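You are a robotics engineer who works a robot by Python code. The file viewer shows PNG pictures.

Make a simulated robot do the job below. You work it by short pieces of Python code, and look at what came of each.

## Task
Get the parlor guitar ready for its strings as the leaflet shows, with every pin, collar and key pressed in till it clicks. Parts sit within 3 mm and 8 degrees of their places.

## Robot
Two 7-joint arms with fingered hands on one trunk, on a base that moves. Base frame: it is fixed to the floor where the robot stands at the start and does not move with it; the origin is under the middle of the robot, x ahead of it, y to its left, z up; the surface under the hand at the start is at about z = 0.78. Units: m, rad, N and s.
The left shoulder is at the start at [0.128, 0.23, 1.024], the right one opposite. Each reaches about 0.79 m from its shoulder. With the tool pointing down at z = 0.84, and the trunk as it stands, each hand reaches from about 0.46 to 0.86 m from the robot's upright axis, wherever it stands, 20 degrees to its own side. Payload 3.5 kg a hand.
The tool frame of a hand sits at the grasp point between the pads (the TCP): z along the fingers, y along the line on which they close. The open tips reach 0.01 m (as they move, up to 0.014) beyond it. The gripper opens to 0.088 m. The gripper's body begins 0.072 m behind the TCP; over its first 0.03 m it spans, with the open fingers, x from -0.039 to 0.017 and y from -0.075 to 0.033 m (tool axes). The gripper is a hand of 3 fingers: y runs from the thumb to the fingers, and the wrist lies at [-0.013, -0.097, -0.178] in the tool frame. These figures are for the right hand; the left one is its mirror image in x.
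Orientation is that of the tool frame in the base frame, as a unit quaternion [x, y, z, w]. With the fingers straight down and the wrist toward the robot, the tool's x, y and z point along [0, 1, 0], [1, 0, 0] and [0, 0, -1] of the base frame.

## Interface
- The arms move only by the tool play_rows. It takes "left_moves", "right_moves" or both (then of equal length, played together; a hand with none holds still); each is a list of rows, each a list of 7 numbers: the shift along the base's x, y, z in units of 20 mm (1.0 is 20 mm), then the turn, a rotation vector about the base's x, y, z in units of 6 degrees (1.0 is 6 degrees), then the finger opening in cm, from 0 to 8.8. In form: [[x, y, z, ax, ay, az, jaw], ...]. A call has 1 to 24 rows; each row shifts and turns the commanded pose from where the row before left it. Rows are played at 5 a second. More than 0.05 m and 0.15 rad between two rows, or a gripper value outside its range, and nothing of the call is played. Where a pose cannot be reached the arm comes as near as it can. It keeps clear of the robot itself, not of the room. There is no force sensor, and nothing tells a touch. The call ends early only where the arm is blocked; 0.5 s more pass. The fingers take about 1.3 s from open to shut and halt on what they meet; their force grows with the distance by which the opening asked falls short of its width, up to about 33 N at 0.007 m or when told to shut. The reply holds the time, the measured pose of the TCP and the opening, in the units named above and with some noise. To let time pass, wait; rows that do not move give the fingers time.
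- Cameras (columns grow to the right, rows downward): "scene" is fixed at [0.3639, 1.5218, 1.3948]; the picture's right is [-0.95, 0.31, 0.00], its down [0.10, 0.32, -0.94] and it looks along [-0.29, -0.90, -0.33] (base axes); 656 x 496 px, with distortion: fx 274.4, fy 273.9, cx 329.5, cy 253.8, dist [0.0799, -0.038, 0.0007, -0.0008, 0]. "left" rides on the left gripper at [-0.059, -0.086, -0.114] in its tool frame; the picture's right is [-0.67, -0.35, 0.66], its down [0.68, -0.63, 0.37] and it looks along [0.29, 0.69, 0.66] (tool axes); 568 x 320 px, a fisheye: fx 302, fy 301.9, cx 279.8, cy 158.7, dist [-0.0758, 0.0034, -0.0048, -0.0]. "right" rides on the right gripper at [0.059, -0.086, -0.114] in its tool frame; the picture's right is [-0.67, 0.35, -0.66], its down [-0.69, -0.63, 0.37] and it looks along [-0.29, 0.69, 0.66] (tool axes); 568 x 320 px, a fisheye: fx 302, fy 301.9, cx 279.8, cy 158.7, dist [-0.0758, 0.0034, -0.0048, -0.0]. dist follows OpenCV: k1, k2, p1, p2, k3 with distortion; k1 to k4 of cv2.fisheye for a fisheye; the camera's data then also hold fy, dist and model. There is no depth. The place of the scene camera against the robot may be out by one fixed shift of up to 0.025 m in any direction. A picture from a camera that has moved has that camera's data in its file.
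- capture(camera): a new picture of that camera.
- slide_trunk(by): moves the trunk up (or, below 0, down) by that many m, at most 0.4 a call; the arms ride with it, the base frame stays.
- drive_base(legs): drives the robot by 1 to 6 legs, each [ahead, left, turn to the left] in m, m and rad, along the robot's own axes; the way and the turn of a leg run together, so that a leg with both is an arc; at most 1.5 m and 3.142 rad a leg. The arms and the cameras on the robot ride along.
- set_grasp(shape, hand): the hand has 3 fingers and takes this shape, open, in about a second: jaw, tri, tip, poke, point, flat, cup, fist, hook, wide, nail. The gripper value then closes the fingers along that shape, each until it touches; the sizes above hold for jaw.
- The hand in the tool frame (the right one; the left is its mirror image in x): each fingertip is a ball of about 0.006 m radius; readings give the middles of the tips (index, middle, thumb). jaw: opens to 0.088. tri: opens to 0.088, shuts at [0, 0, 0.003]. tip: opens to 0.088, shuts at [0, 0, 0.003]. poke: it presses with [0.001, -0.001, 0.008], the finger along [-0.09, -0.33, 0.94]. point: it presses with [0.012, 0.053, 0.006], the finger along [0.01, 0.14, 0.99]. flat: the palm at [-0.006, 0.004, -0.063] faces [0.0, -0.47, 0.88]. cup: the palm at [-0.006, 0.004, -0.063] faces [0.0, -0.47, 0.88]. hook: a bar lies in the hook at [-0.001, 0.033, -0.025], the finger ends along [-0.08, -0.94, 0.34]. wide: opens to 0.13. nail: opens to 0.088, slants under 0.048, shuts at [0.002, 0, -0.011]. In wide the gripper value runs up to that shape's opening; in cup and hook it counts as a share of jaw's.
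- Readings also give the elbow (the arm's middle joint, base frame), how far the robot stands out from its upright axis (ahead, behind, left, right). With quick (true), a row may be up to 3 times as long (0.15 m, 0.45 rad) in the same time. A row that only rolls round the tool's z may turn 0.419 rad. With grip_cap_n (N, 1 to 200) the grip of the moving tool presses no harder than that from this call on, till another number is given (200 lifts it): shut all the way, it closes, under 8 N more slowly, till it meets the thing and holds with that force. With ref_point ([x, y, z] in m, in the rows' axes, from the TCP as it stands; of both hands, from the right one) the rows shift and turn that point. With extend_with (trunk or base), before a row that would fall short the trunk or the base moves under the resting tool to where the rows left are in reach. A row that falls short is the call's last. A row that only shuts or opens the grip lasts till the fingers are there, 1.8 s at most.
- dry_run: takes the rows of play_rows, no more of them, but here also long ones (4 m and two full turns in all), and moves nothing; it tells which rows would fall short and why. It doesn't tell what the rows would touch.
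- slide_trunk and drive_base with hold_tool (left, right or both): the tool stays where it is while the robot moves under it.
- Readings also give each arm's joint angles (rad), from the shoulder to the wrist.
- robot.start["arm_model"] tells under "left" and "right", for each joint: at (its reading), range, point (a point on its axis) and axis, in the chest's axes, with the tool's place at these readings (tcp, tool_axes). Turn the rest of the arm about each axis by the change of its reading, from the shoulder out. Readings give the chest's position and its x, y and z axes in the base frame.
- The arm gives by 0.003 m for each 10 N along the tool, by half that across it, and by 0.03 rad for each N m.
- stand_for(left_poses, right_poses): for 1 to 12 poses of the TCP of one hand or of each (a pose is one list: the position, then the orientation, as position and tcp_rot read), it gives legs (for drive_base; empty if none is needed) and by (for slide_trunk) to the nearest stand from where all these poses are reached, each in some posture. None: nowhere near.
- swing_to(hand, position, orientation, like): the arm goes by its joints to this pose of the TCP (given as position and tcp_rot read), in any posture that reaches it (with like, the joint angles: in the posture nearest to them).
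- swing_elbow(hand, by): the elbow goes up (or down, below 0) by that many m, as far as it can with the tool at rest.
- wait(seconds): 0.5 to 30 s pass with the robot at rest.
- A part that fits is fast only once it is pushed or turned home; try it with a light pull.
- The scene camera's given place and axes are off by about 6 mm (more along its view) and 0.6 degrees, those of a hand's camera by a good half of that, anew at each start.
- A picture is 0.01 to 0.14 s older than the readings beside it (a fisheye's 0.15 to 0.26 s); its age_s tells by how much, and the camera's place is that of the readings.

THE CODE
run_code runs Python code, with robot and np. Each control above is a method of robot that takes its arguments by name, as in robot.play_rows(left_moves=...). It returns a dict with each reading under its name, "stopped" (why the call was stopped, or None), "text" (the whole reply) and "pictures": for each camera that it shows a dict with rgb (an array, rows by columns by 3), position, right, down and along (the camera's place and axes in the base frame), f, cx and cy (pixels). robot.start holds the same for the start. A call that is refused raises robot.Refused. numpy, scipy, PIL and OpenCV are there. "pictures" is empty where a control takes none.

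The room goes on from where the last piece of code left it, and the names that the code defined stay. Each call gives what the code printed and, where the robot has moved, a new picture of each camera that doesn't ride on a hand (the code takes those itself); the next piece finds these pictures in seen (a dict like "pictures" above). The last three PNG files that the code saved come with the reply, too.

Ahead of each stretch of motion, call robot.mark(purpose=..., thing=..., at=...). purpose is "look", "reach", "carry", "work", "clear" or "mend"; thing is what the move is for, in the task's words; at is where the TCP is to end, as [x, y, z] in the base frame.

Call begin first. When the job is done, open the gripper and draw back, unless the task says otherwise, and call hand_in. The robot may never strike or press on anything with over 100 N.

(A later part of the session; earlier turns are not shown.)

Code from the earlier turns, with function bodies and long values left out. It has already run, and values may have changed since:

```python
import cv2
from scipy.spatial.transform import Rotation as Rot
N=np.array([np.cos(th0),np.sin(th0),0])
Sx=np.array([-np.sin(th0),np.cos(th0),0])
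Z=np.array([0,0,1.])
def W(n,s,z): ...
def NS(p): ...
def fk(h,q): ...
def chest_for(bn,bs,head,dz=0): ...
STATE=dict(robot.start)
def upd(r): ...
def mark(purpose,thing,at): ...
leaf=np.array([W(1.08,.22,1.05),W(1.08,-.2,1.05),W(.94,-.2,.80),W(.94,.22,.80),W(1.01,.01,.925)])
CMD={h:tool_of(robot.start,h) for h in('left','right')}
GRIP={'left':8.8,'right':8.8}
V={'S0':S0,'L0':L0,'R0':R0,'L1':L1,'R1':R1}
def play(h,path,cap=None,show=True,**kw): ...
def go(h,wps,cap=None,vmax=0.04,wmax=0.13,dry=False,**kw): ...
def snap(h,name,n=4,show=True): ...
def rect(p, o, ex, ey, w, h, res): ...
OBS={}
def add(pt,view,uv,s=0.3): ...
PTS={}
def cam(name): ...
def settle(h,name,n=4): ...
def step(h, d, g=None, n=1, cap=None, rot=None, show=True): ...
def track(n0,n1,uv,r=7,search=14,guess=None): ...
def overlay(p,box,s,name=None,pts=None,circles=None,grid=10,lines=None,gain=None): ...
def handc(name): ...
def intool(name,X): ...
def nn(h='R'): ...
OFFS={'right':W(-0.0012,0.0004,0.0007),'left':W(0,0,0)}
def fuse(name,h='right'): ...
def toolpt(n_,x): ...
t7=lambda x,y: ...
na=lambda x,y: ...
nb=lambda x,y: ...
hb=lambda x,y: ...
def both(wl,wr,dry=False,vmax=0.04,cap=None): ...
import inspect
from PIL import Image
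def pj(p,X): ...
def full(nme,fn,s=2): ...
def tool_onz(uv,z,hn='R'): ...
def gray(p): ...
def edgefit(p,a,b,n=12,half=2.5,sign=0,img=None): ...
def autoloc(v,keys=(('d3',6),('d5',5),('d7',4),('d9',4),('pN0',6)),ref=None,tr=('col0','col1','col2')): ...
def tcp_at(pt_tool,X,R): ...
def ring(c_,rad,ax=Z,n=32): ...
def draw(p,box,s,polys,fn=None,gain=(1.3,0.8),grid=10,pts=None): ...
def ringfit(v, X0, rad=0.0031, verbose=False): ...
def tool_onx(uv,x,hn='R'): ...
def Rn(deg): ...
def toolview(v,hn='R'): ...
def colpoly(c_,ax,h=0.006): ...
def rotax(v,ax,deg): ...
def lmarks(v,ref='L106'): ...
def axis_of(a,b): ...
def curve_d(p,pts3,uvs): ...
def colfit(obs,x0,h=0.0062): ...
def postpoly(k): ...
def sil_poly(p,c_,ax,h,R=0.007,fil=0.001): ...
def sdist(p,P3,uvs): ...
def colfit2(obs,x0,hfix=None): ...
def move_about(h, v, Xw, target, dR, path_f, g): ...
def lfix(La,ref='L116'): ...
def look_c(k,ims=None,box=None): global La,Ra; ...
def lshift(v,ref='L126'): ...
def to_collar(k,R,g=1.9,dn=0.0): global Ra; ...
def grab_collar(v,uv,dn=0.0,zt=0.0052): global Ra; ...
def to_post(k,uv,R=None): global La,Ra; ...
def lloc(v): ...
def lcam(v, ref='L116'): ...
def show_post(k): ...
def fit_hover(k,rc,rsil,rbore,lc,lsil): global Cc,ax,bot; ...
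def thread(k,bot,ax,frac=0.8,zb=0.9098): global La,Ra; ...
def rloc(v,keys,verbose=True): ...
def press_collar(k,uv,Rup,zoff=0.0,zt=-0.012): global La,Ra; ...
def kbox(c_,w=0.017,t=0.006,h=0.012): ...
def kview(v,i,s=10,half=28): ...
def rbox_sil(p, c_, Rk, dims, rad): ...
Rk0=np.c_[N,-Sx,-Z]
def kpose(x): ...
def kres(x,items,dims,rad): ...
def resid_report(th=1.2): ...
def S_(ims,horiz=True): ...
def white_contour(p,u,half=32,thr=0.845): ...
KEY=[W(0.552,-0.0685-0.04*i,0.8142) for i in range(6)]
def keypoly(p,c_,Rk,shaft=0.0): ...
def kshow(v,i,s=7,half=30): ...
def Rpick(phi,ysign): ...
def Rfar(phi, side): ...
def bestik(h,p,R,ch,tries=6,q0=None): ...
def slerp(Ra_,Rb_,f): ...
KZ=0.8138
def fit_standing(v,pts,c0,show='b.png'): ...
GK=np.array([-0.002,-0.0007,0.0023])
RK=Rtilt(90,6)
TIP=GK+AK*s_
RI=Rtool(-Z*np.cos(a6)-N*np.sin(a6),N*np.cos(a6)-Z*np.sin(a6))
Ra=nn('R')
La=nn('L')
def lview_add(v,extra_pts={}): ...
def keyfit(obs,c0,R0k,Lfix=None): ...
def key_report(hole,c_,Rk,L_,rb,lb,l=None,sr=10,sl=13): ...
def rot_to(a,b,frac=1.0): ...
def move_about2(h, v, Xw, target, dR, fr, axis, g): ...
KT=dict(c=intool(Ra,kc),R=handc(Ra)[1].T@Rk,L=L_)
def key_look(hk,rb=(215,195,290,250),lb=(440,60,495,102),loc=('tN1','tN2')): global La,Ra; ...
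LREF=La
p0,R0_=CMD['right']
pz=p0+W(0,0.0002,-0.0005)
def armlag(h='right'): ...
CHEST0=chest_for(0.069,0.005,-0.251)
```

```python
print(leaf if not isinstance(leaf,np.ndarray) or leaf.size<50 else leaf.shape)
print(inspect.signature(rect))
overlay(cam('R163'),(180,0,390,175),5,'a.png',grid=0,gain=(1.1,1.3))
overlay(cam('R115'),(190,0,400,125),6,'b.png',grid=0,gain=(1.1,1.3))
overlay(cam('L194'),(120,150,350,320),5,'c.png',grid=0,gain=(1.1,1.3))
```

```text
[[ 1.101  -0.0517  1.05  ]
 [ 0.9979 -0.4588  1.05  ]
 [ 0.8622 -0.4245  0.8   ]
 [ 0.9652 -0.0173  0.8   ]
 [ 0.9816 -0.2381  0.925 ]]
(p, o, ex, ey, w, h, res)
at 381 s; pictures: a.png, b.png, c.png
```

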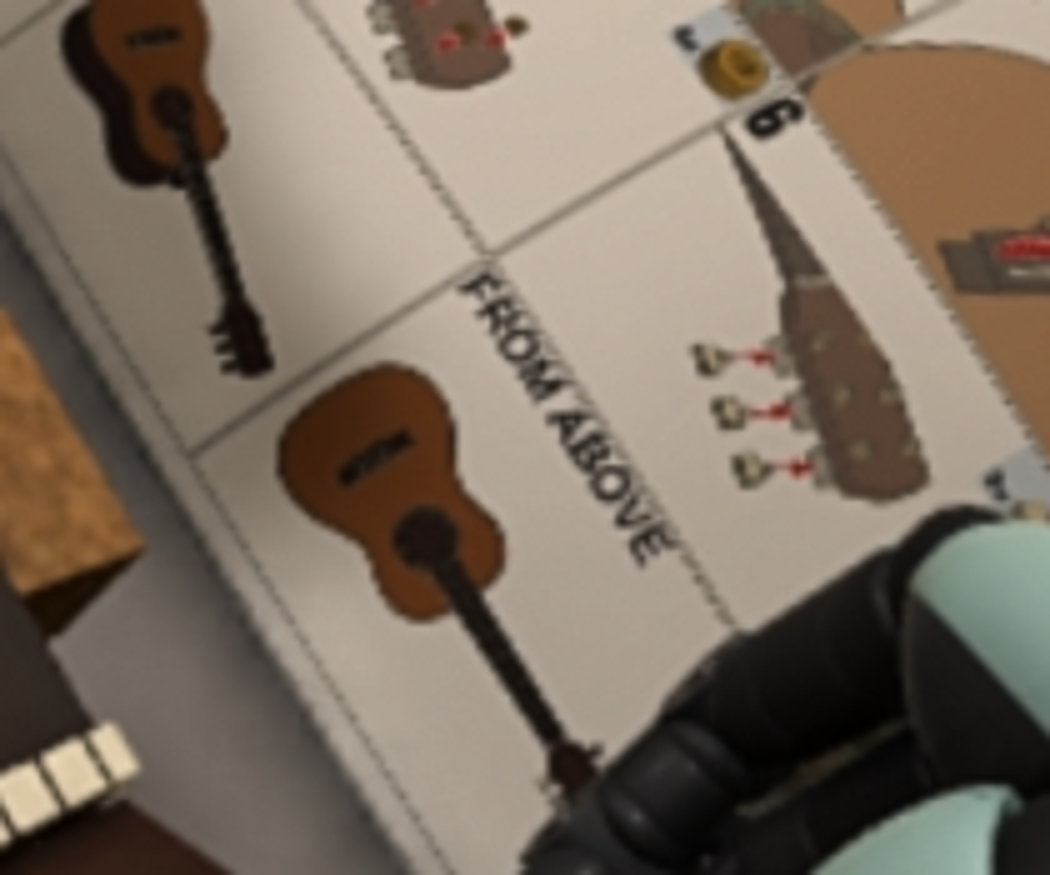

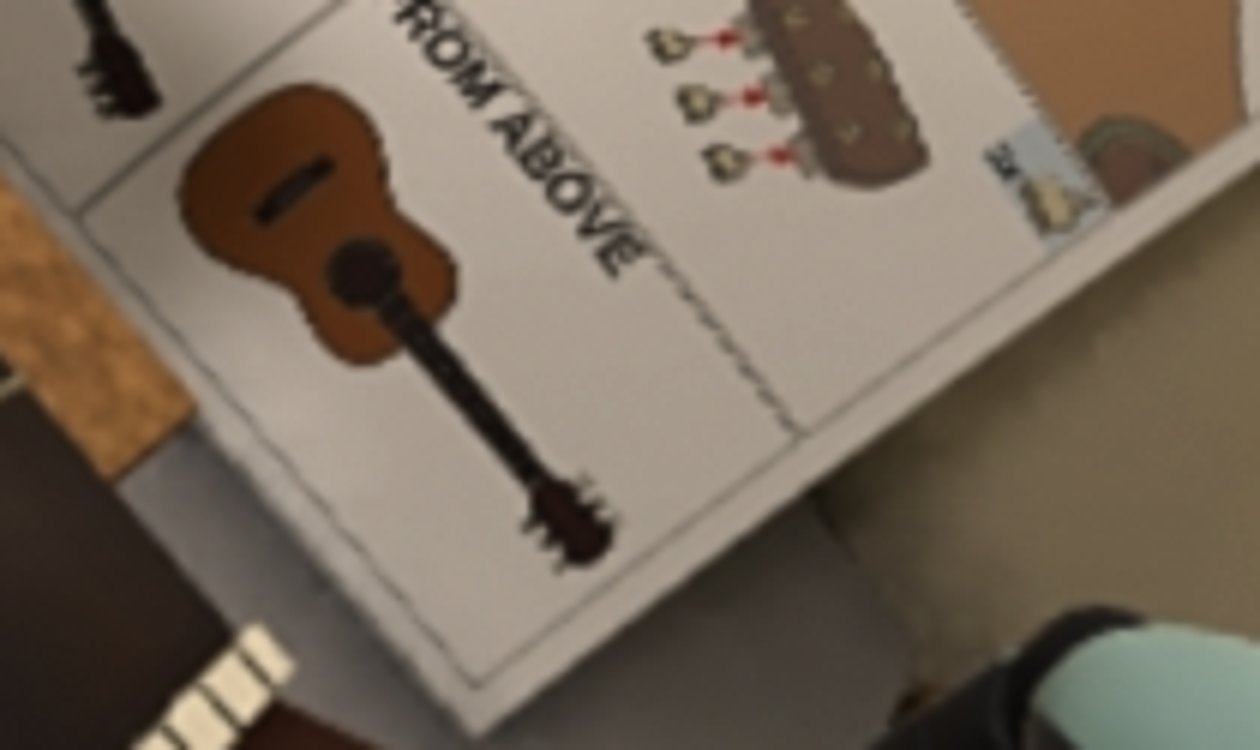

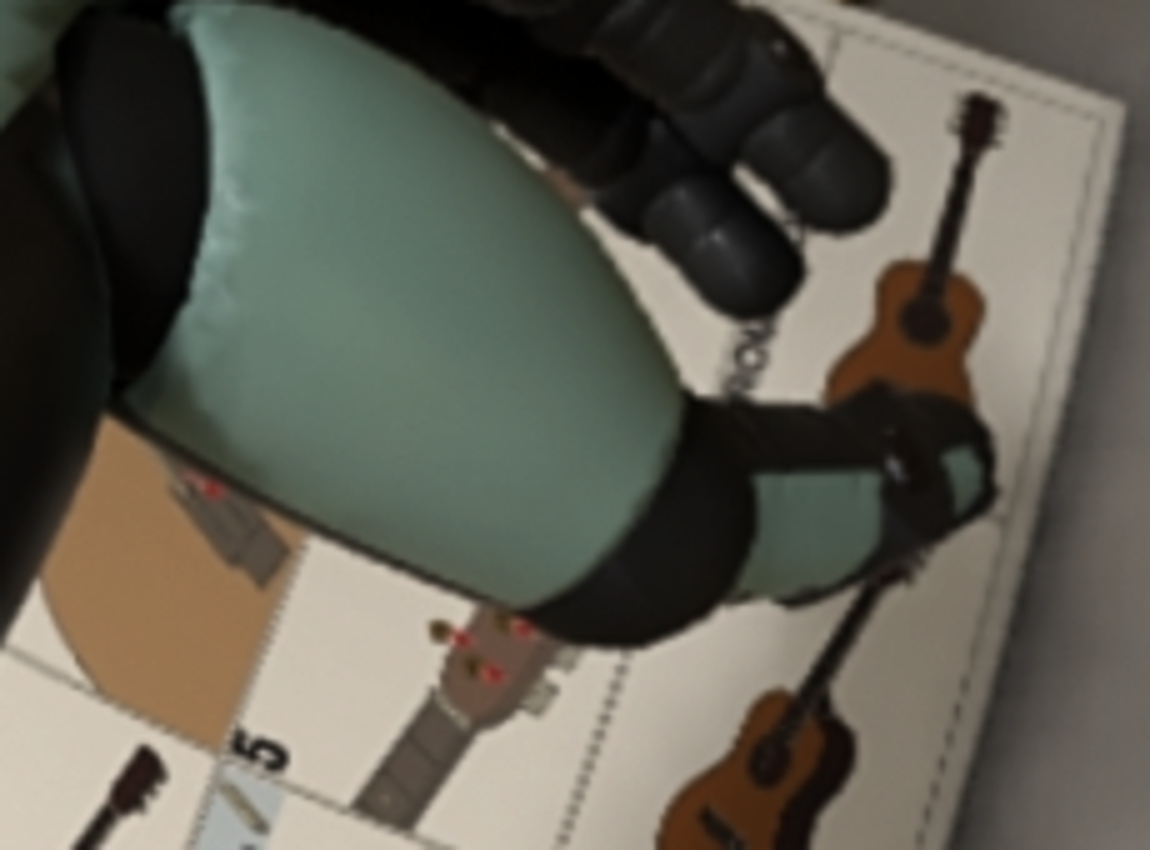

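```python
TL,TR,BR,BL=leaf[:4]
ex=(TR-TL)/np.linalg.norm(TR-TL); ey=(BL-TL)/np.linalg.norm(BL-TL); Wd=np.linalg.norm(TR-TL); Hd=np.linalg.norm(BL-TL); print(Wd,Hd)
def rectimg(p,o,ex,ey,w,h,res):
    nx,ny=int(w/res),int(h/res); gx,gy=np.meshgrid((np.arange(nx)+.5)*res,(np.arange(ny)+.5)*res)
    P3=o+gx.reshape(-1,1)*ex+gy.reshape(-1,1)*ey; uv=pj(p,P3)
    return cv2.remap(np.asarray(p['rgb'],np.float32),uv[:,0].reshape(ny,nx).astype(np.float32),uv[:,1].reshape(ny,nx).astype(np.float32),cv2.INTER_LANCZOS4),uv.reshape(ny,nx,2)
im,_=rectimg(cam('R174'),TL-ex*0.02-ey*0.02,ex,ey,Wd+0.06,Hd+0.05,0.0005)
Image.fromarray(np.clip(im*1.2,0,255).astype(np.uint8)).save('a.png')
im,_=rectimg(cam('R2b'),TL-ex*0.02-ey*0.02,ex,ey,Wd+0.06,Hd+0.05,0.0004)
Image.fromarray(np.clip(im*1.2,0,255).astype(np.uint8)).save('b.png')
```

```text
0.41999999999999993 0.2865309756378881
at 381 s; pictures: a.png, b.png
```

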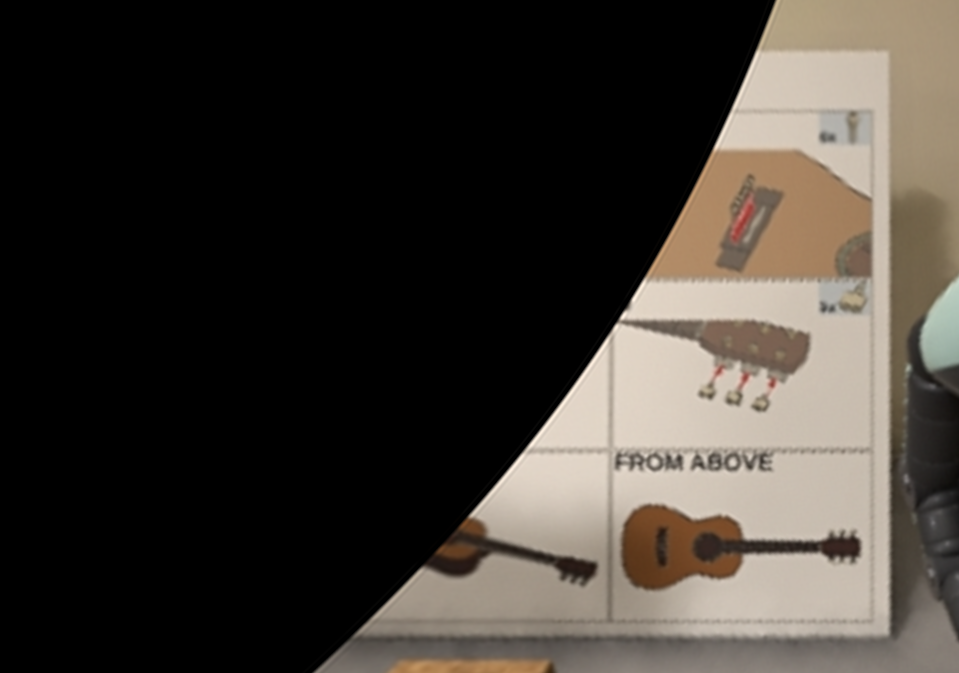

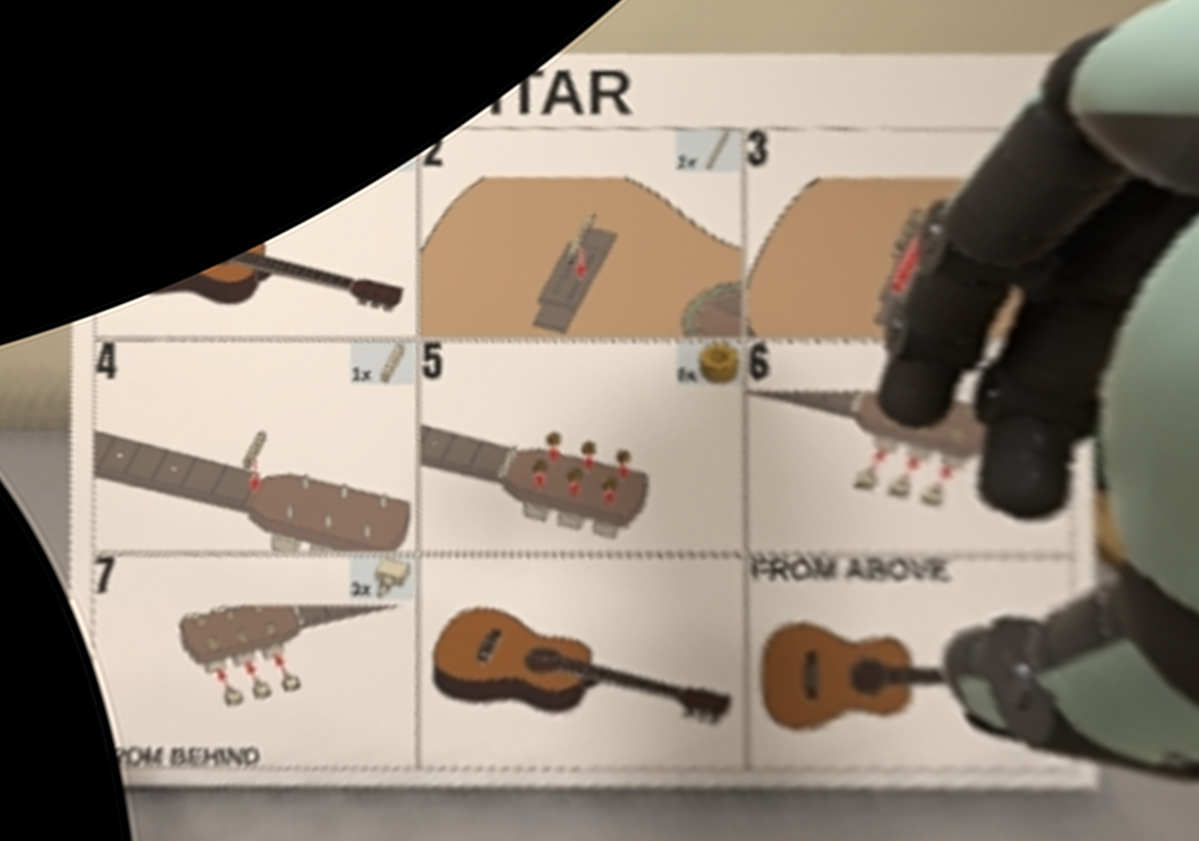

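```python
def superres(o,w,h,views,res=0.00015):
    ims=[]
    for v in views:
        if v not in V: continue
        p=cam(v); im,uv=rectimg(p,o,ex,ey,w,h,res)
        if uv[...,0].min()<1 or uv[...,1].min()<1 or uv[...,0].max()>566 or uv[...,1].max()>318: continue
        ims.append((v,im))
    ref=cv2.GaussianBlur(ims[0][1].mean(2),(0,0),2); acc=[]; used=[]
    for v,im in ims:
        g=cv2.GaussianBlur(im.mean(2),(0,0),2)
        (dx,dy),_=cv2.phaseCorrelate(ref-ref.mean(),g-g.mean())
        M=np.array([[1,0,dx],[0,1,dy]],np.float32)
        try: cc,M=cv2.findTransformECC(ref,g,M,cv2.MOTION_AFFINE,(3,100,1e-6))
        except Exception as e: continue
        if cc<0.93: continue
        w_=cv2.warpAffine(im,M,(ref.shape[1],ref.shape[0]),flags=cv2.INTER_CUBIC|cv2.WARP_INVERSE_MAP,borderMode=cv2.BORDER_REPLICATE)
        acc.append(w_*(210/np.percentile(w_.mean(2),80))); used.append(v)
    m=np.mean(acc,0); b=cv2.GaussianBlur(m,(0,0),4); print(used)
    return Image.fromarray(np.clip(m+1.3*(m-b),0,255).astype(np.uint8))
vs=['R174','R115','R117','R119','R121','R123','R125','R127','R129','R131','R133','R135','R137','R163','R165','R167','R169','R170','R177','R179','R181','R182','R186','R188','R190','R192','R193','R141','R143','R145','R148']
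a1=superres(TL+ex*0.315+ey*0.115,0.105,0.08,vs)
a2=superres(TL+ex*0.365+ey*0.230,0.052,0.045,vs,res=0.00009)
S_([a1,a2]).save('a.png')
```

```text
['R174']
['R174', 'R115', 'R117', 'R119', 'R121', 'R123', 'R125', 'R127', 'R129', 'R131', 'R133', 'R135', 'R137', 'R177', 'R179', 'R181', 'R182', 'R186', 'R188', 'R190', 'R192', 'R193', 'R141', 'R143', 'R145', 'R148']
at 381 s; pictures: a.png
```

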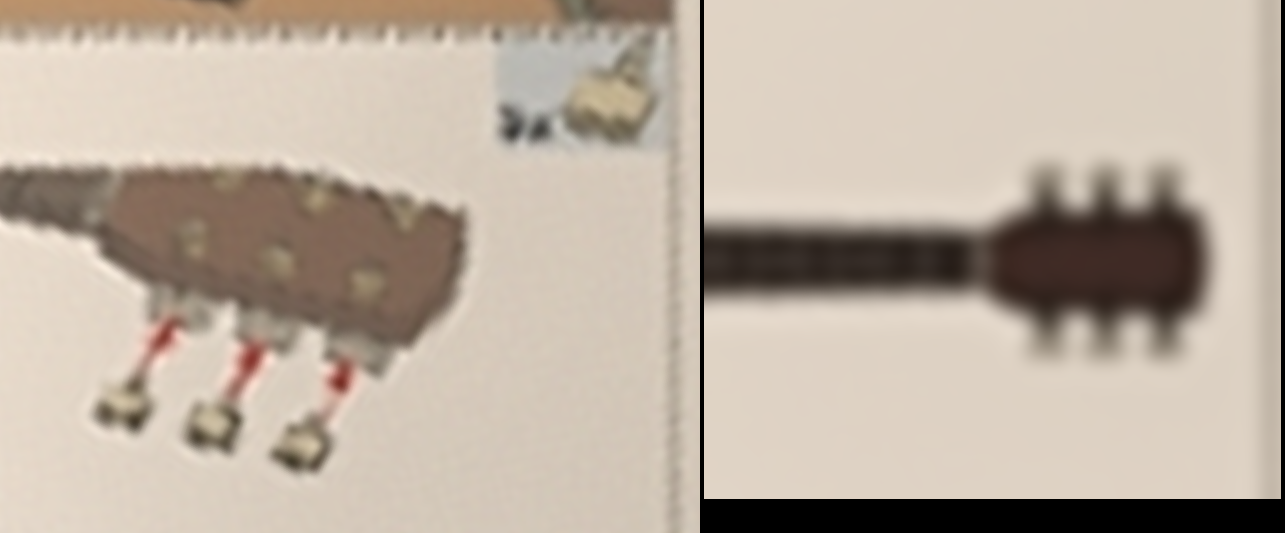

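```python
mark('mend','key',W(0.697,-0.188,0.878))
play('right',[(pz-N*0.008,R0_,0.0),(pz-N*0.011,R0_,0.0),(pz-N*0.011,R0_,0.0)],cap=8,show=False)
play('right',[(pz+N*d,R0_,0.0) for d in (-0.008,-0.005,-0.002,0.0005)],cap=8,show=False)
upd(robot.wait(seconds=0.5)); print('arm lag',np.round(armlag(),1))
Lk0=nn('L'); snap('left',Lk0,show=False)
mark('work','key',W(0.697,-0.188,0.878))
play('right',[(pz+N*d,R0_,0.0) for d in (0.001,0.004,0.008,0.012,0.015,0.018,0.018)],cap=33)
upd(robot.wait(seconds=0.5)); print('arm lag',np.round(armlag(),1),STATE['chest position'])
Lk1=nn('L'); snap('left',Lk1,show=False)
play('right',[(pz+N*d,R0_,0.0) for d in (0.011,0.005,0.002)],show=False)
play('right',[(pz+N*0.002,R0_,0.0)]*2,cap=1.5)
upd(robot.wait(seconds=0.5)); print('arm lag',np.round(armlag(),1),STATE['right_opening'])
Lk2=nn('L'); snap('left',Lk2,show=False)
def lkey(vs,box=(440,68,482,100),s=11,ref=None):
    ims=[]
    for v in vs:
        t_=track(LREF,v,(444,97),7,6,(444,97))[0]-np.array([444,97])
        rgb=cv2.warpAffine(np.asarray(V[v]['rgb'],np.float32),np.array([[1,0,t_[0]],[0,1,t_[1]]],np.float32),(568,320),flags=cv2.INTER_CUBIC|cv2.WARP_INVERSE_MAP)
        ims.append(overlay(dict(V[v],rgb=np.clip(rgb,0,255).astype(np.uint8)),box,s,None,grid=5,gain=(1.3,0.8))); print(v,np.round(t_,1),end=' ')
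    return S_(ims)
lkey([Lk0,Lk1,Lk2]).save('a.png')
```

```text
arm lag [ 8.8  0.5 -1.1]
t 385.3 rows 7 pos [ 0.701  -0.1872  0.8767] open 0.0009 q [1.395, 1.143, -0.991, 2.124, 1.154, -1.663, -1.314] elb [ 0.42 -0.44  0.97]
arm lag [15.7 -0.4  1.2] [0.1339, -0.0297, 1.008]
t 387.5 rows 2 pos [ 0.697  -0.1872  0.8765] open 0.0005 q [1.393, 1.159, -0.99, 2.164, 1.157, -1.686, -1.283] elb [ 0.42 -0.44  0.98]
arm lag [ 7.9  0.1 -2.2] 0.0026
L212 [0.5 0.2] L213 [-3.3  3.4] L214 [-1.6  0.9]
at 388 s; pictures: scene, a.png
```

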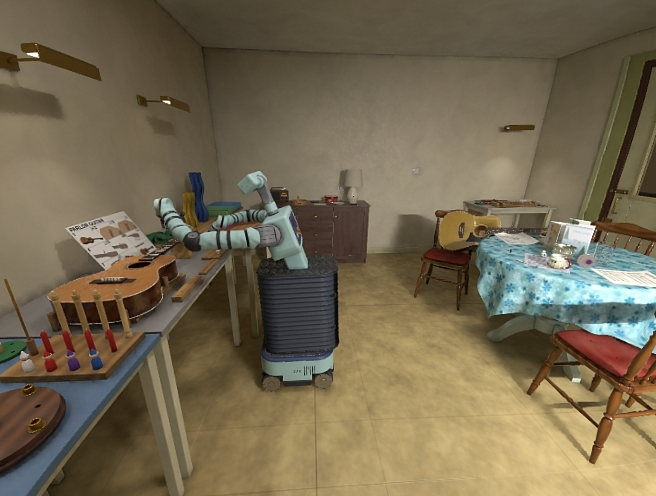

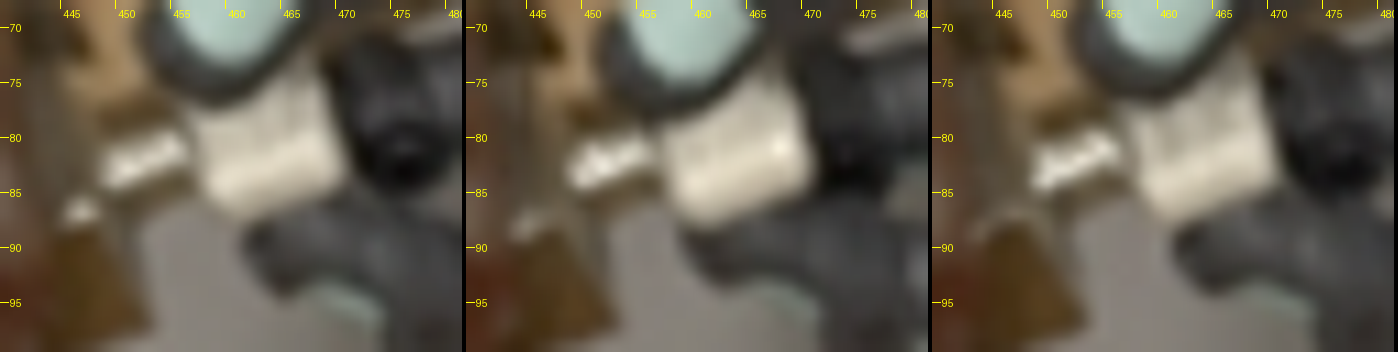

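```python
play('right',[(pz+N*d,R0_,0.0) for d in (0.0,-0.002)])
upd(robot.wait(seconds=0.5)); print('arm lag',np.round(armlag(),1),STATE['right_opening'])
Lk3=nn('L'); snap('left',Lk3,show=False)
play('right',[(pz+N*d,R0_,0.0) for d in (-0.004,-0.0055)])
upd(robot.wait(seconds=0.5)); print('arm lag',np.round(armlag(),1),STATE['right_opening'])
Lk4=nn('L'); snap('left',Lk4,show=False)
lkey([Lk2,Lk3,Lk4]).save('a.png')
```

```text
t 388.7 rows 2 pos [ 0.6941 -0.1864  0.8776] open 0.0023 q [1.393, 1.161, -0.99, 2.175, 1.159, -1.693, -1.274] elb [ 0.41 -0.44  0.98]
arm lag [ 7.1 -0.6 -2.8] 0.0023
t 389.7 rows 2 pos [ 0.6922 -0.1877  0.8765] open 0.0023 q [1.389, 1.168, -0.99, 2.189, 1.161, -1.7, -1.265] elb [ 0.41 -0.44  0.98]
arm lag [ 7.1  0.7 -2.2] 0.0023
L214 [-1.6  0.9] L215 [-1.6  0.7] L216 [-1.6  0.7]
at 390 s; pictures: scene, a.png
```

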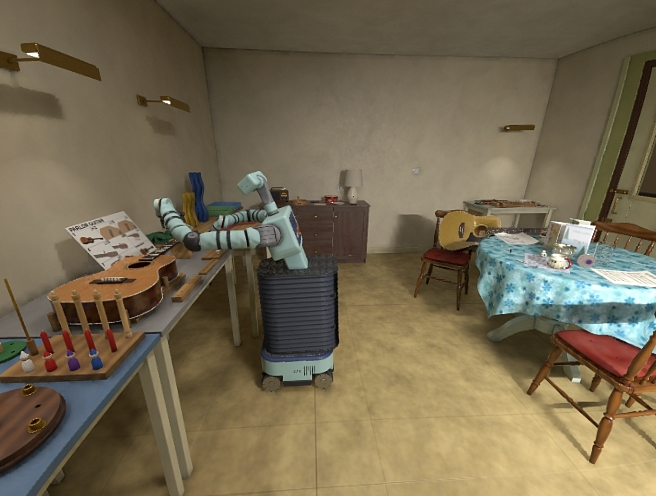

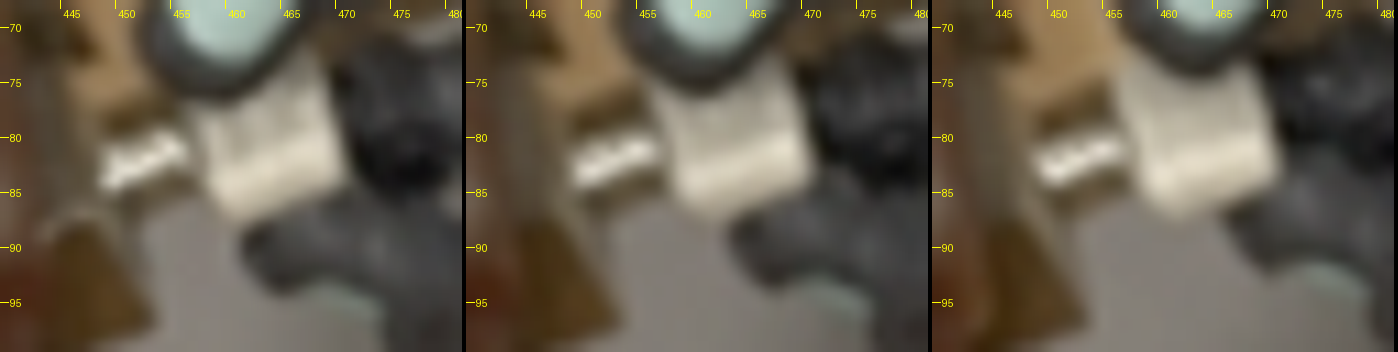

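```python
def to_key(i,g=2.0):
    global Ra
    p0,R0_=CMD['right']; a=NS(p0)
    mark('clear','key',p0-N*0.03)
    play('right',[(p0-N*0.002,R0_,g),(p0-N*0.012,R0_,g)],cap=200,show=False)
    hov=tcp_at(GK,KEY[i]+Z*0.034,RK)-OFFS['right']; b=NS(hov)
    mark('reach','key',hov-Z*0.034)
    wps=[(p0+W(-0.035,0,0.003),slerp(R0_,RK,0.08),g),(W(0.605,a[1]+0.5*(b[1]-a[1]),0.893),slerp(R0_,RK,0.5),g),(hov+W(0.008,-0.004,0.022),slerp(R0_,RK,0.92),g),(hov,RK,g)]
    go('right',wps)
    Ra=nn('R'); settle('right',Ra); fuse(Ra)
    print(STATE['right_opening'],STATE['right_fingertips'])
    full(Ra,'a.png')
    p=cam(Ra); u=pj(p,KEY[i]); b=(int(u[0])-32,int(u[1])-30,int(u[0])+32,int(u[1])+30)
    draw(p,b,12,keypoly(p,KEY[i],Rk0),'b.png',grid=5)
KEY=[W(0.552,-0.069-0.04*i,KZ) for i in range(6)]
OFFS['right']=W(-0.0018,0.0003,0.0007)
to_key(1)
La=nn('L'); snap('left',La,show=False); lkey([La],box=(420,30,490,110),s=10).save('c.png')
```

```text
t 395.3 rows 18 pos [ 0.5487 -0.1102  0.85  ] open 0.0193 q [1.307, 1.218, -0.784, 2.028, 2.26, -1.276, -0.215] elb [ 0.4  -0.46  0.97]
R217 hand [ 0.5491 -0.1093  0.8512] -cmd mm [-2.72 -0.47  1.69] rot mrad [-0.1  0.8  4.2]
0.0193 [[0.0052, 0.0158, 0.0048], [-0.0087, 0.0157, 0.0033], [-0.0001, -0.0165, 0.0013]]
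L218 [-1.5  0.8]
at 396 s; pictures: scene, a.png, b.png, c.png
```

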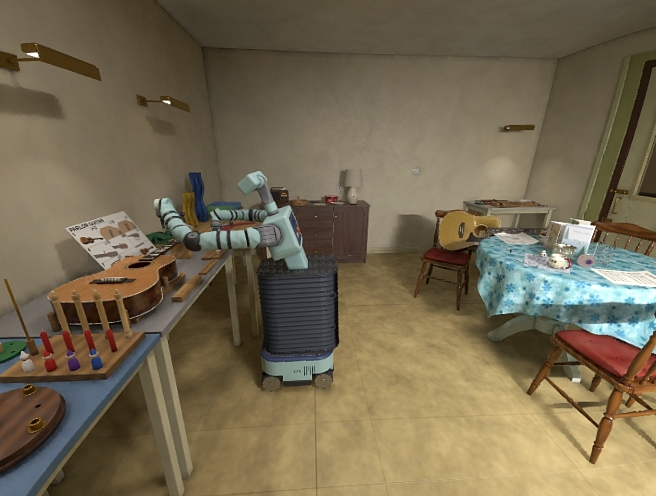

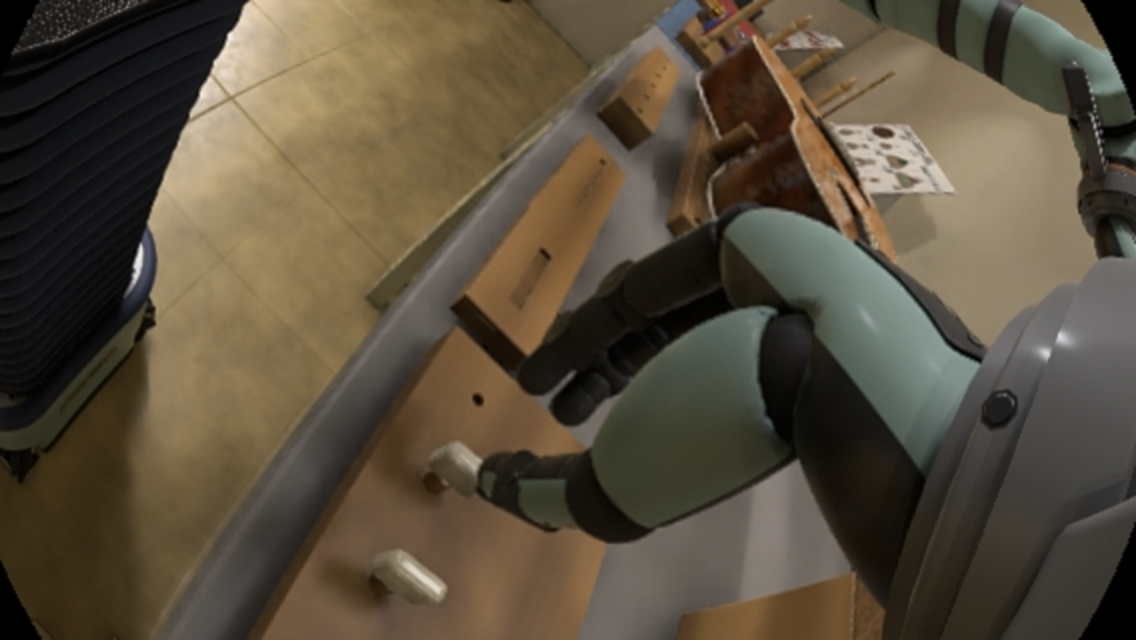

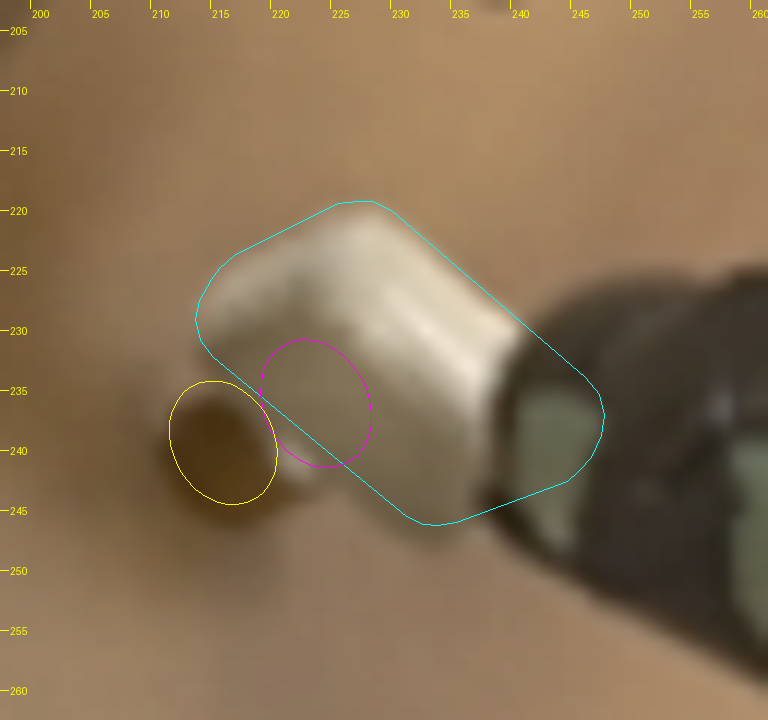

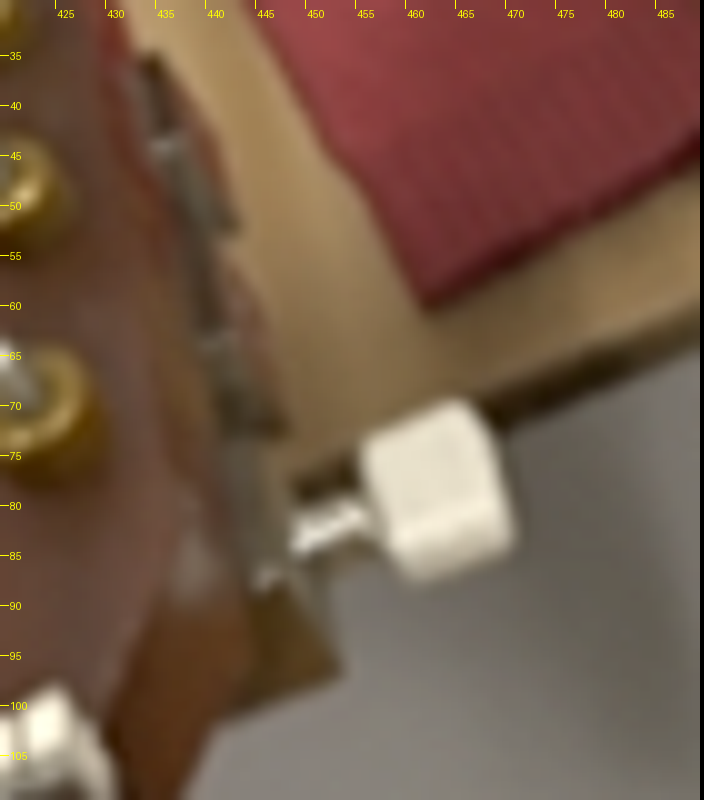

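```python
kc,Rk=fit_standing(Ra,[(227.5,220),(231,221.7),(236,226),(240.5,229.7),(233.5,248),(229,245.5),(225,242.3),(214,232),(214.5,227.5),(220,223)],KEY[1],show=None)
def grab_key(kc,GKp=None):
    global Ra
    path=move_about('right',Ra,toolpt(Ra,GK if GKp is None else GKp),kc+W(0,0.0003,0),np.eye(3),[(0.8,0.35),(1,0.68),(1,0.9),(1,1)],GRIP['right'])
    play('right',path)
    play('right',[(CMD['right'][0],CMD['right'][1],0.06)],cap=8)
    print(STATE['right_opening'],STATE['right_fingertips'])
def carry_key(hk):
    global Ra,La
    p0,R0_=CMD['right']; a=NS(p0)
    tg=tcp_at(TIP,PTS[hk]-N*0.009,RI)-OFFS['right']; b=NS(tg)
    mark('carry','key',tg+N*0.017)
    step('right',(0,0,0.024),n=3,show=False)
    wps=[(W(0.563,a[1]+0.18*(b[1]-a[1]),0.875),slerp(RK,RI,0.2),0.06),(W(0.61,a[1]+0.7*(b[1]-a[1]),0.893),slerp(RK,RI,0.62),0.06),(tg+W(-0.02,0,0.002),slerp(RK,RI,0.97),0.06),(tg,RI,0.06)]
    go('right',wps)
    Ra=nn('R'); settle('right',Ra); La=nn('L'); snap('left',La,show=False); fuse(Ra)
    print(STATE['right_opening'],STATE['right_fingertips'],'armlag',np.round(armlag(),1))
    r=cam(Ra); l=lcam(La,LREF); print(l['shift']); u=pj(l,PTS[hk])
    full(Ra,'a.png')
    overlay(r,(205,190,295,260),11,'b.png',grid=5,gain=(1.5,0.7),pts=[pj(r,PTS[hk])])
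    overlay(l,(int(u[0])-15,int(u[1])-28,int(u[0])+42,int(u[1])+18),16,'c.png',grid=5,gain=(1.3,0.8),pts=[u,pj(l,toolpt(Ra,TIP))])
grab_key(kc,np.array([-0.0025,-0.0007,0.0023]))
TIP=np.array([-0.0033,-0.0024,0.0269])
RI=rot_to(RI@(KT['R'][:,2]),N)@RI
carry_key('tN1')
```

```text
key [ 0.5522 -0.1098  0.8138] yaw deg -2.3 [ 0.2  0.1  0.3  0.6  0.3  0.1  0.4  0.3 -0.   0.1 -0.4] tcp [ 0.5493 -0.1093  0.8504]
t 396.9 rows 4 pos [ 0.5502 -0.1087  0.8154] open 0.0193 q [1.236, 1.187, -0.801, 2.021, 2.18, -1.232, -0.265] elb [ 0.39 -0.46  0.95]
t 398.4 rows 1 pos [ 0.5501 -0.1087  0.8156] open 0.0032 q [1.236, 1.187, -0.801, 2.021, 2.18, -1.232, -0.264] elb [ 0.39 -0.46  0.95]
0.0032 [[0.005, 0.0062, 0.003], [-0.0091, 0.0075, 0.0031], [0.0006, -0.0096, 0.0016]]
t 403.5 rows 18 pos [ 0.6782 -0.23    0.8769] open 0.0049 q [1.236, 1.292, -0.853, 2.251, 1.147, -1.613, -1.372] elb [ 0.38 -0.47  0.97]
R219 hand [ 0.6775 -0.2286  0.8774] -cmd mm [-2.63  0.23  0.68] rot mrad [-6.2  2.7  5. ]
0.0049 [[0.005, 0.0062, 0.003], [-0.0091, 0.0075, 0.0031], [0.0, -0.0086, 0.0017]] armlag [ 8.1  1.3 -1.3]
[-1.9152  1.4543]
at 404 s; pictures: scene, a.png, b.png, c.png
```

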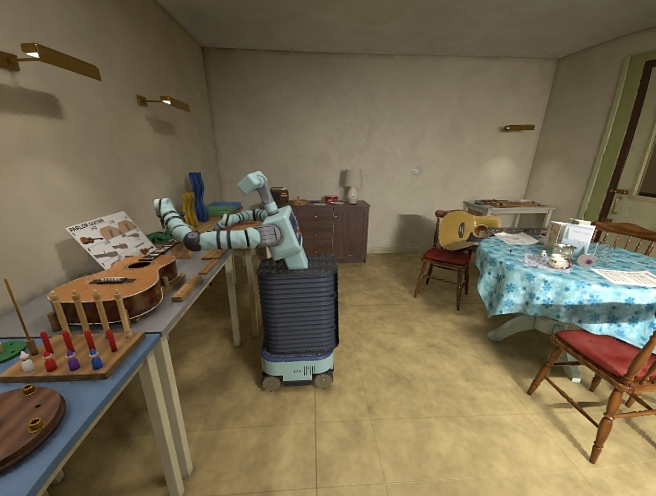

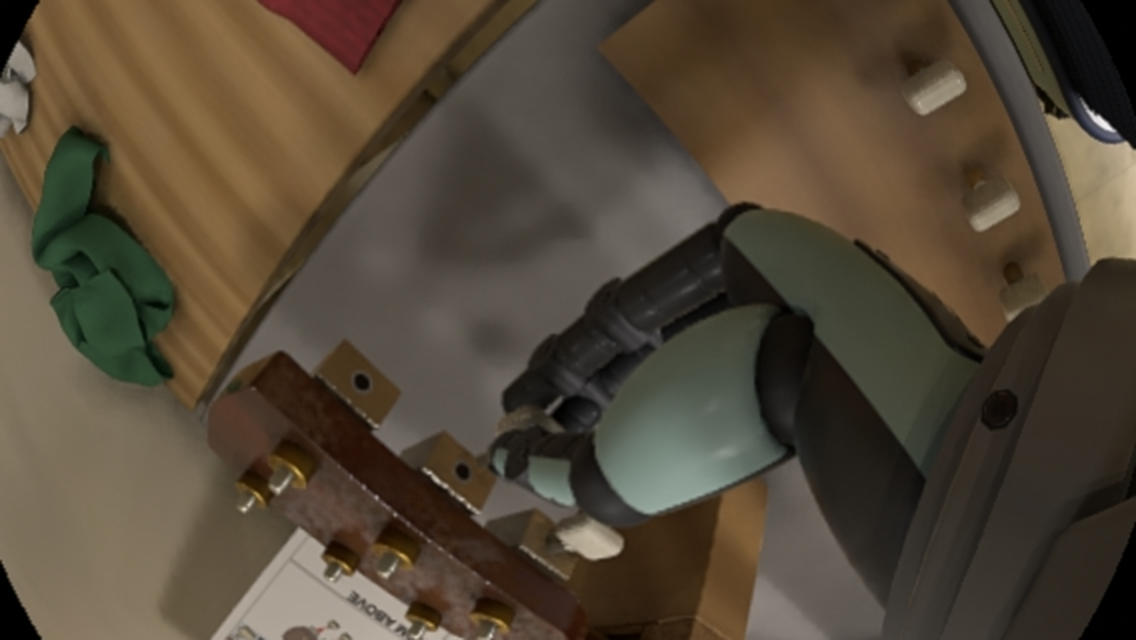

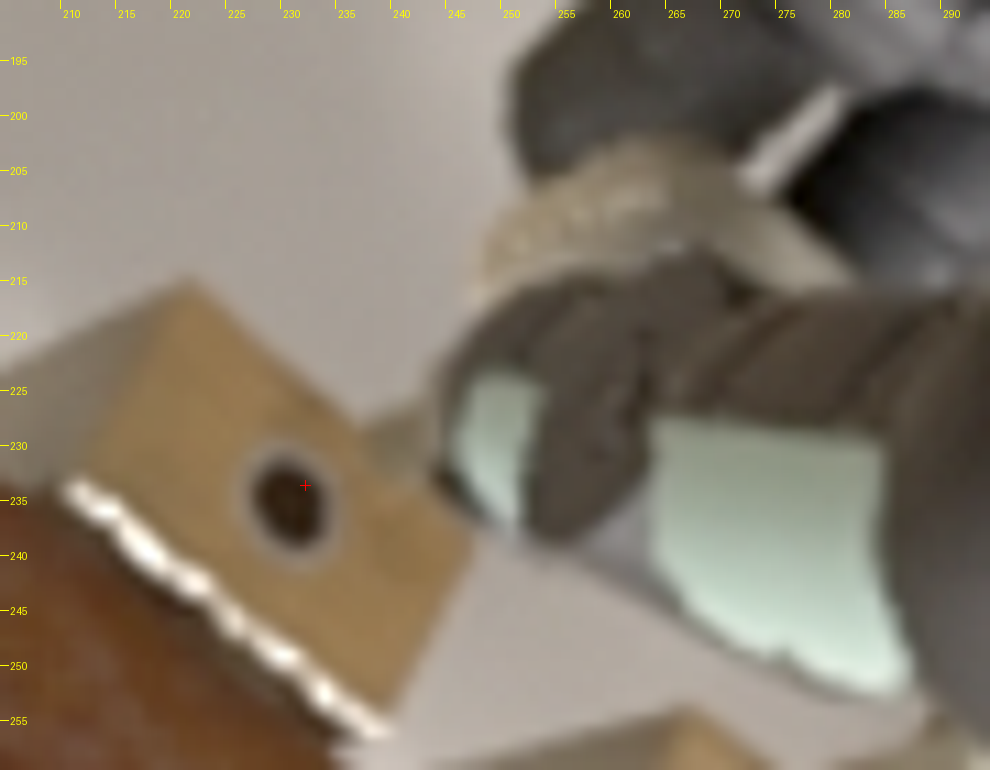

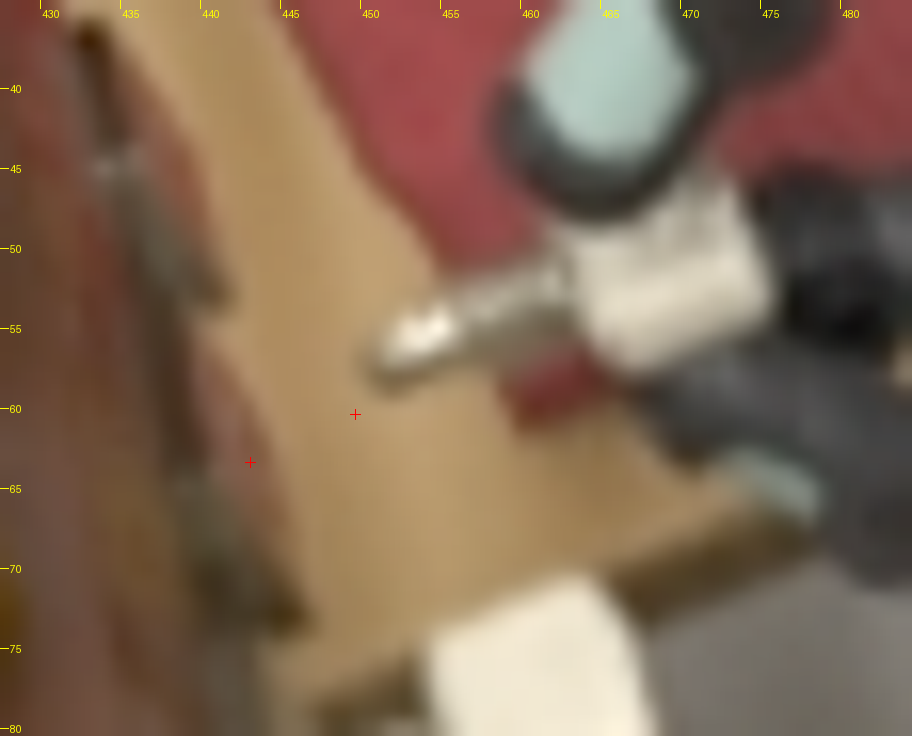

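```python
def lloc2(v,ref='L199',keys=('pN0','pN1','pN2','pF0','pF1','pF2')):
    lmarks(v)
    for k in keys:
        u0=pj(cam(ref),PTS[k]); uc=pj(cam(ref),PTS[k]-Z*0.006); t_=track(ref,v,uc,7,4,uc)
        if t_[1]>0.85: add(k,v,u0+t_[0]-uc,0.3)
    t_=track(ref,v,(444,97),7,5,(444,97))
    if t_[1]>0.85: add('tN0',v,pj(cam(ref),PTS['tN0'])+t_[0]-np.array([444,97]),0.3)
lloc2(La)
rloc(Ra,['tN1','tN2'])
r=cam(Ra); l=cam(La); tp,tR=handc(Ra); print(pj(l,PTS['tN1']),pj(l,PTS['tN2']))
R0k=tR@KT['R']; LS=0.0245
kc,Rk,L_,res=keyfit([(r,'tip',(240.3,230.3)),(l,'tip',(451.1,57.2)),(l,'line',[(454,56),(458,54.6),(461.5,53.2)]),
  (r,'sil',[(247.5,214),(249.5,209),(256,205),(264.5,201.7),(270,203.3),(282,214.5)]),(l,'sil',[(462,49),(464.5,55.5),(467.5,57.7),(475,54.3),(475.5,51.5),(473.3,46)])],toolpt(Ra,GK),R0k)
print(res)
tip=key_report(PTS['tN1'],kc,Rk,L_,(215,195,290,250),(430,35,485,77))
```

```text
{'tN1': [-1.3, 1.7], 'tN2': [-1.2, 2.1]}
tcp [ 0.677  -0.2291  0.8765] true-cmd [-3.1 -0.3 -0.2]
[443.3587  62.9347] [438.6148  44.1773]
[-0.4  0.1  0.6  0.2  0.3 -0.1 -0.2  0.2  0.3  0.1 -0.4  0.3 -0.1  0.2  0.2  0.2  0.   0.2  0.4]
centre [ 0.6778 -0.2272  0.8784] axis [0.999 0.003 0.035] wide [ 0.003 -1.     0.027] L 24.2
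tip-hole mm [-12.5  -1.7   1.1] tool c [-1.9 -2.   0.6] tool tip [-2.1 -4.4 24.7]
at 404 s; pictures: a.png
```

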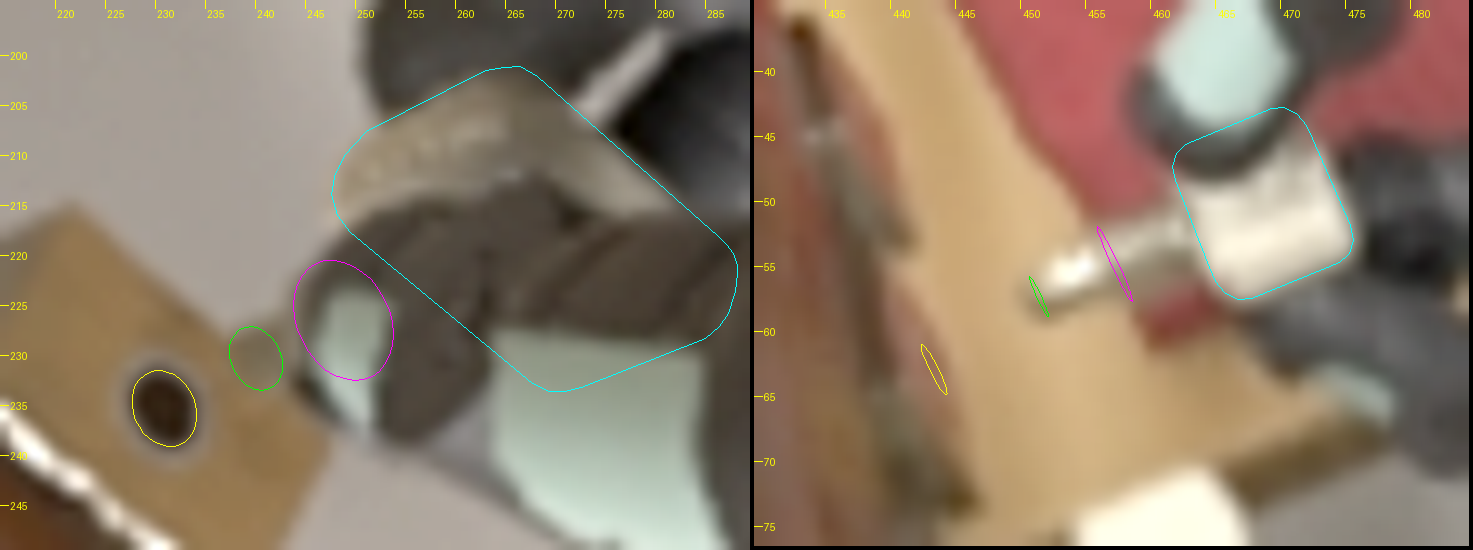

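```python
KT=dict(c=intool(Ra,kc),R=handc(Ra)[1].T@Rk,L=L_)
def line_up(hk,tip,Rk,axis=N,gap=0.003):
    wide=Rk[:,0]*np.sign(Rk[:,0]@Sx); Rt=np.c_[Sx,np.cross(axis,Sx),axis]; Rc_=np.c_[wide,np.cross(Rk[:,2],wide),Rk[:,2]]
    dR=Rt@Rc_.T; print('turn deg',np.round(np.degrees(NS(Rot.from_matrix(dR).as_rotvec())),1))
    play('right',move_about2('right',Ra,tip,PTS[hk]-axis*gap,dR,[(0.6,0.4),(1,0.8),(1,1)],axis,0.06))
line_up('tN1',tip,Rk)
LREF=La
tip=key_look('tN1',lb=(430,35,485,77),loc=('tN2',))
```

```text
turn deg [ 1.5  2.  -0.2]
t 404.9 rows 3 pos [ 0.6882 -0.2283  0.8763] open 0.0049 q [1.258, 1.274, -0.848, 2.201, 1.196, -1.59, -1.403] elb [ 0.38 -0.47  0.98]
R221 hand [ 0.6887 -0.2277  0.8765] -cmd mm [-0.78 -0.69  0.1 ] rot mrad [-5.8 -1.4  8.7]
0.0055 [[0.0037, 0.0058, 0.0032], [-0.0091, 0.0075, 0.0031], [0.0002, -0.0098, 0.0019]]
{'tN2': [-2.6, 0.8]}
tcp [ 0.6879 -0.2268  0.8755] true-cmd [-1.6  0.2 -0.9]
L shift [0.11 0.05]
centre [ 0.6888 -0.2249  0.8775] axis [1.    0.004 0.004] wide [ 0.004 -1.    -0.   ] L 24.2
tip-hole mm [-1.5  0.6 -0.7] tool c [-1.9 -2.   0.6] tool tip [-2.1 -4.4 24.7]
at 405 s; pictures: scene, a.png
```

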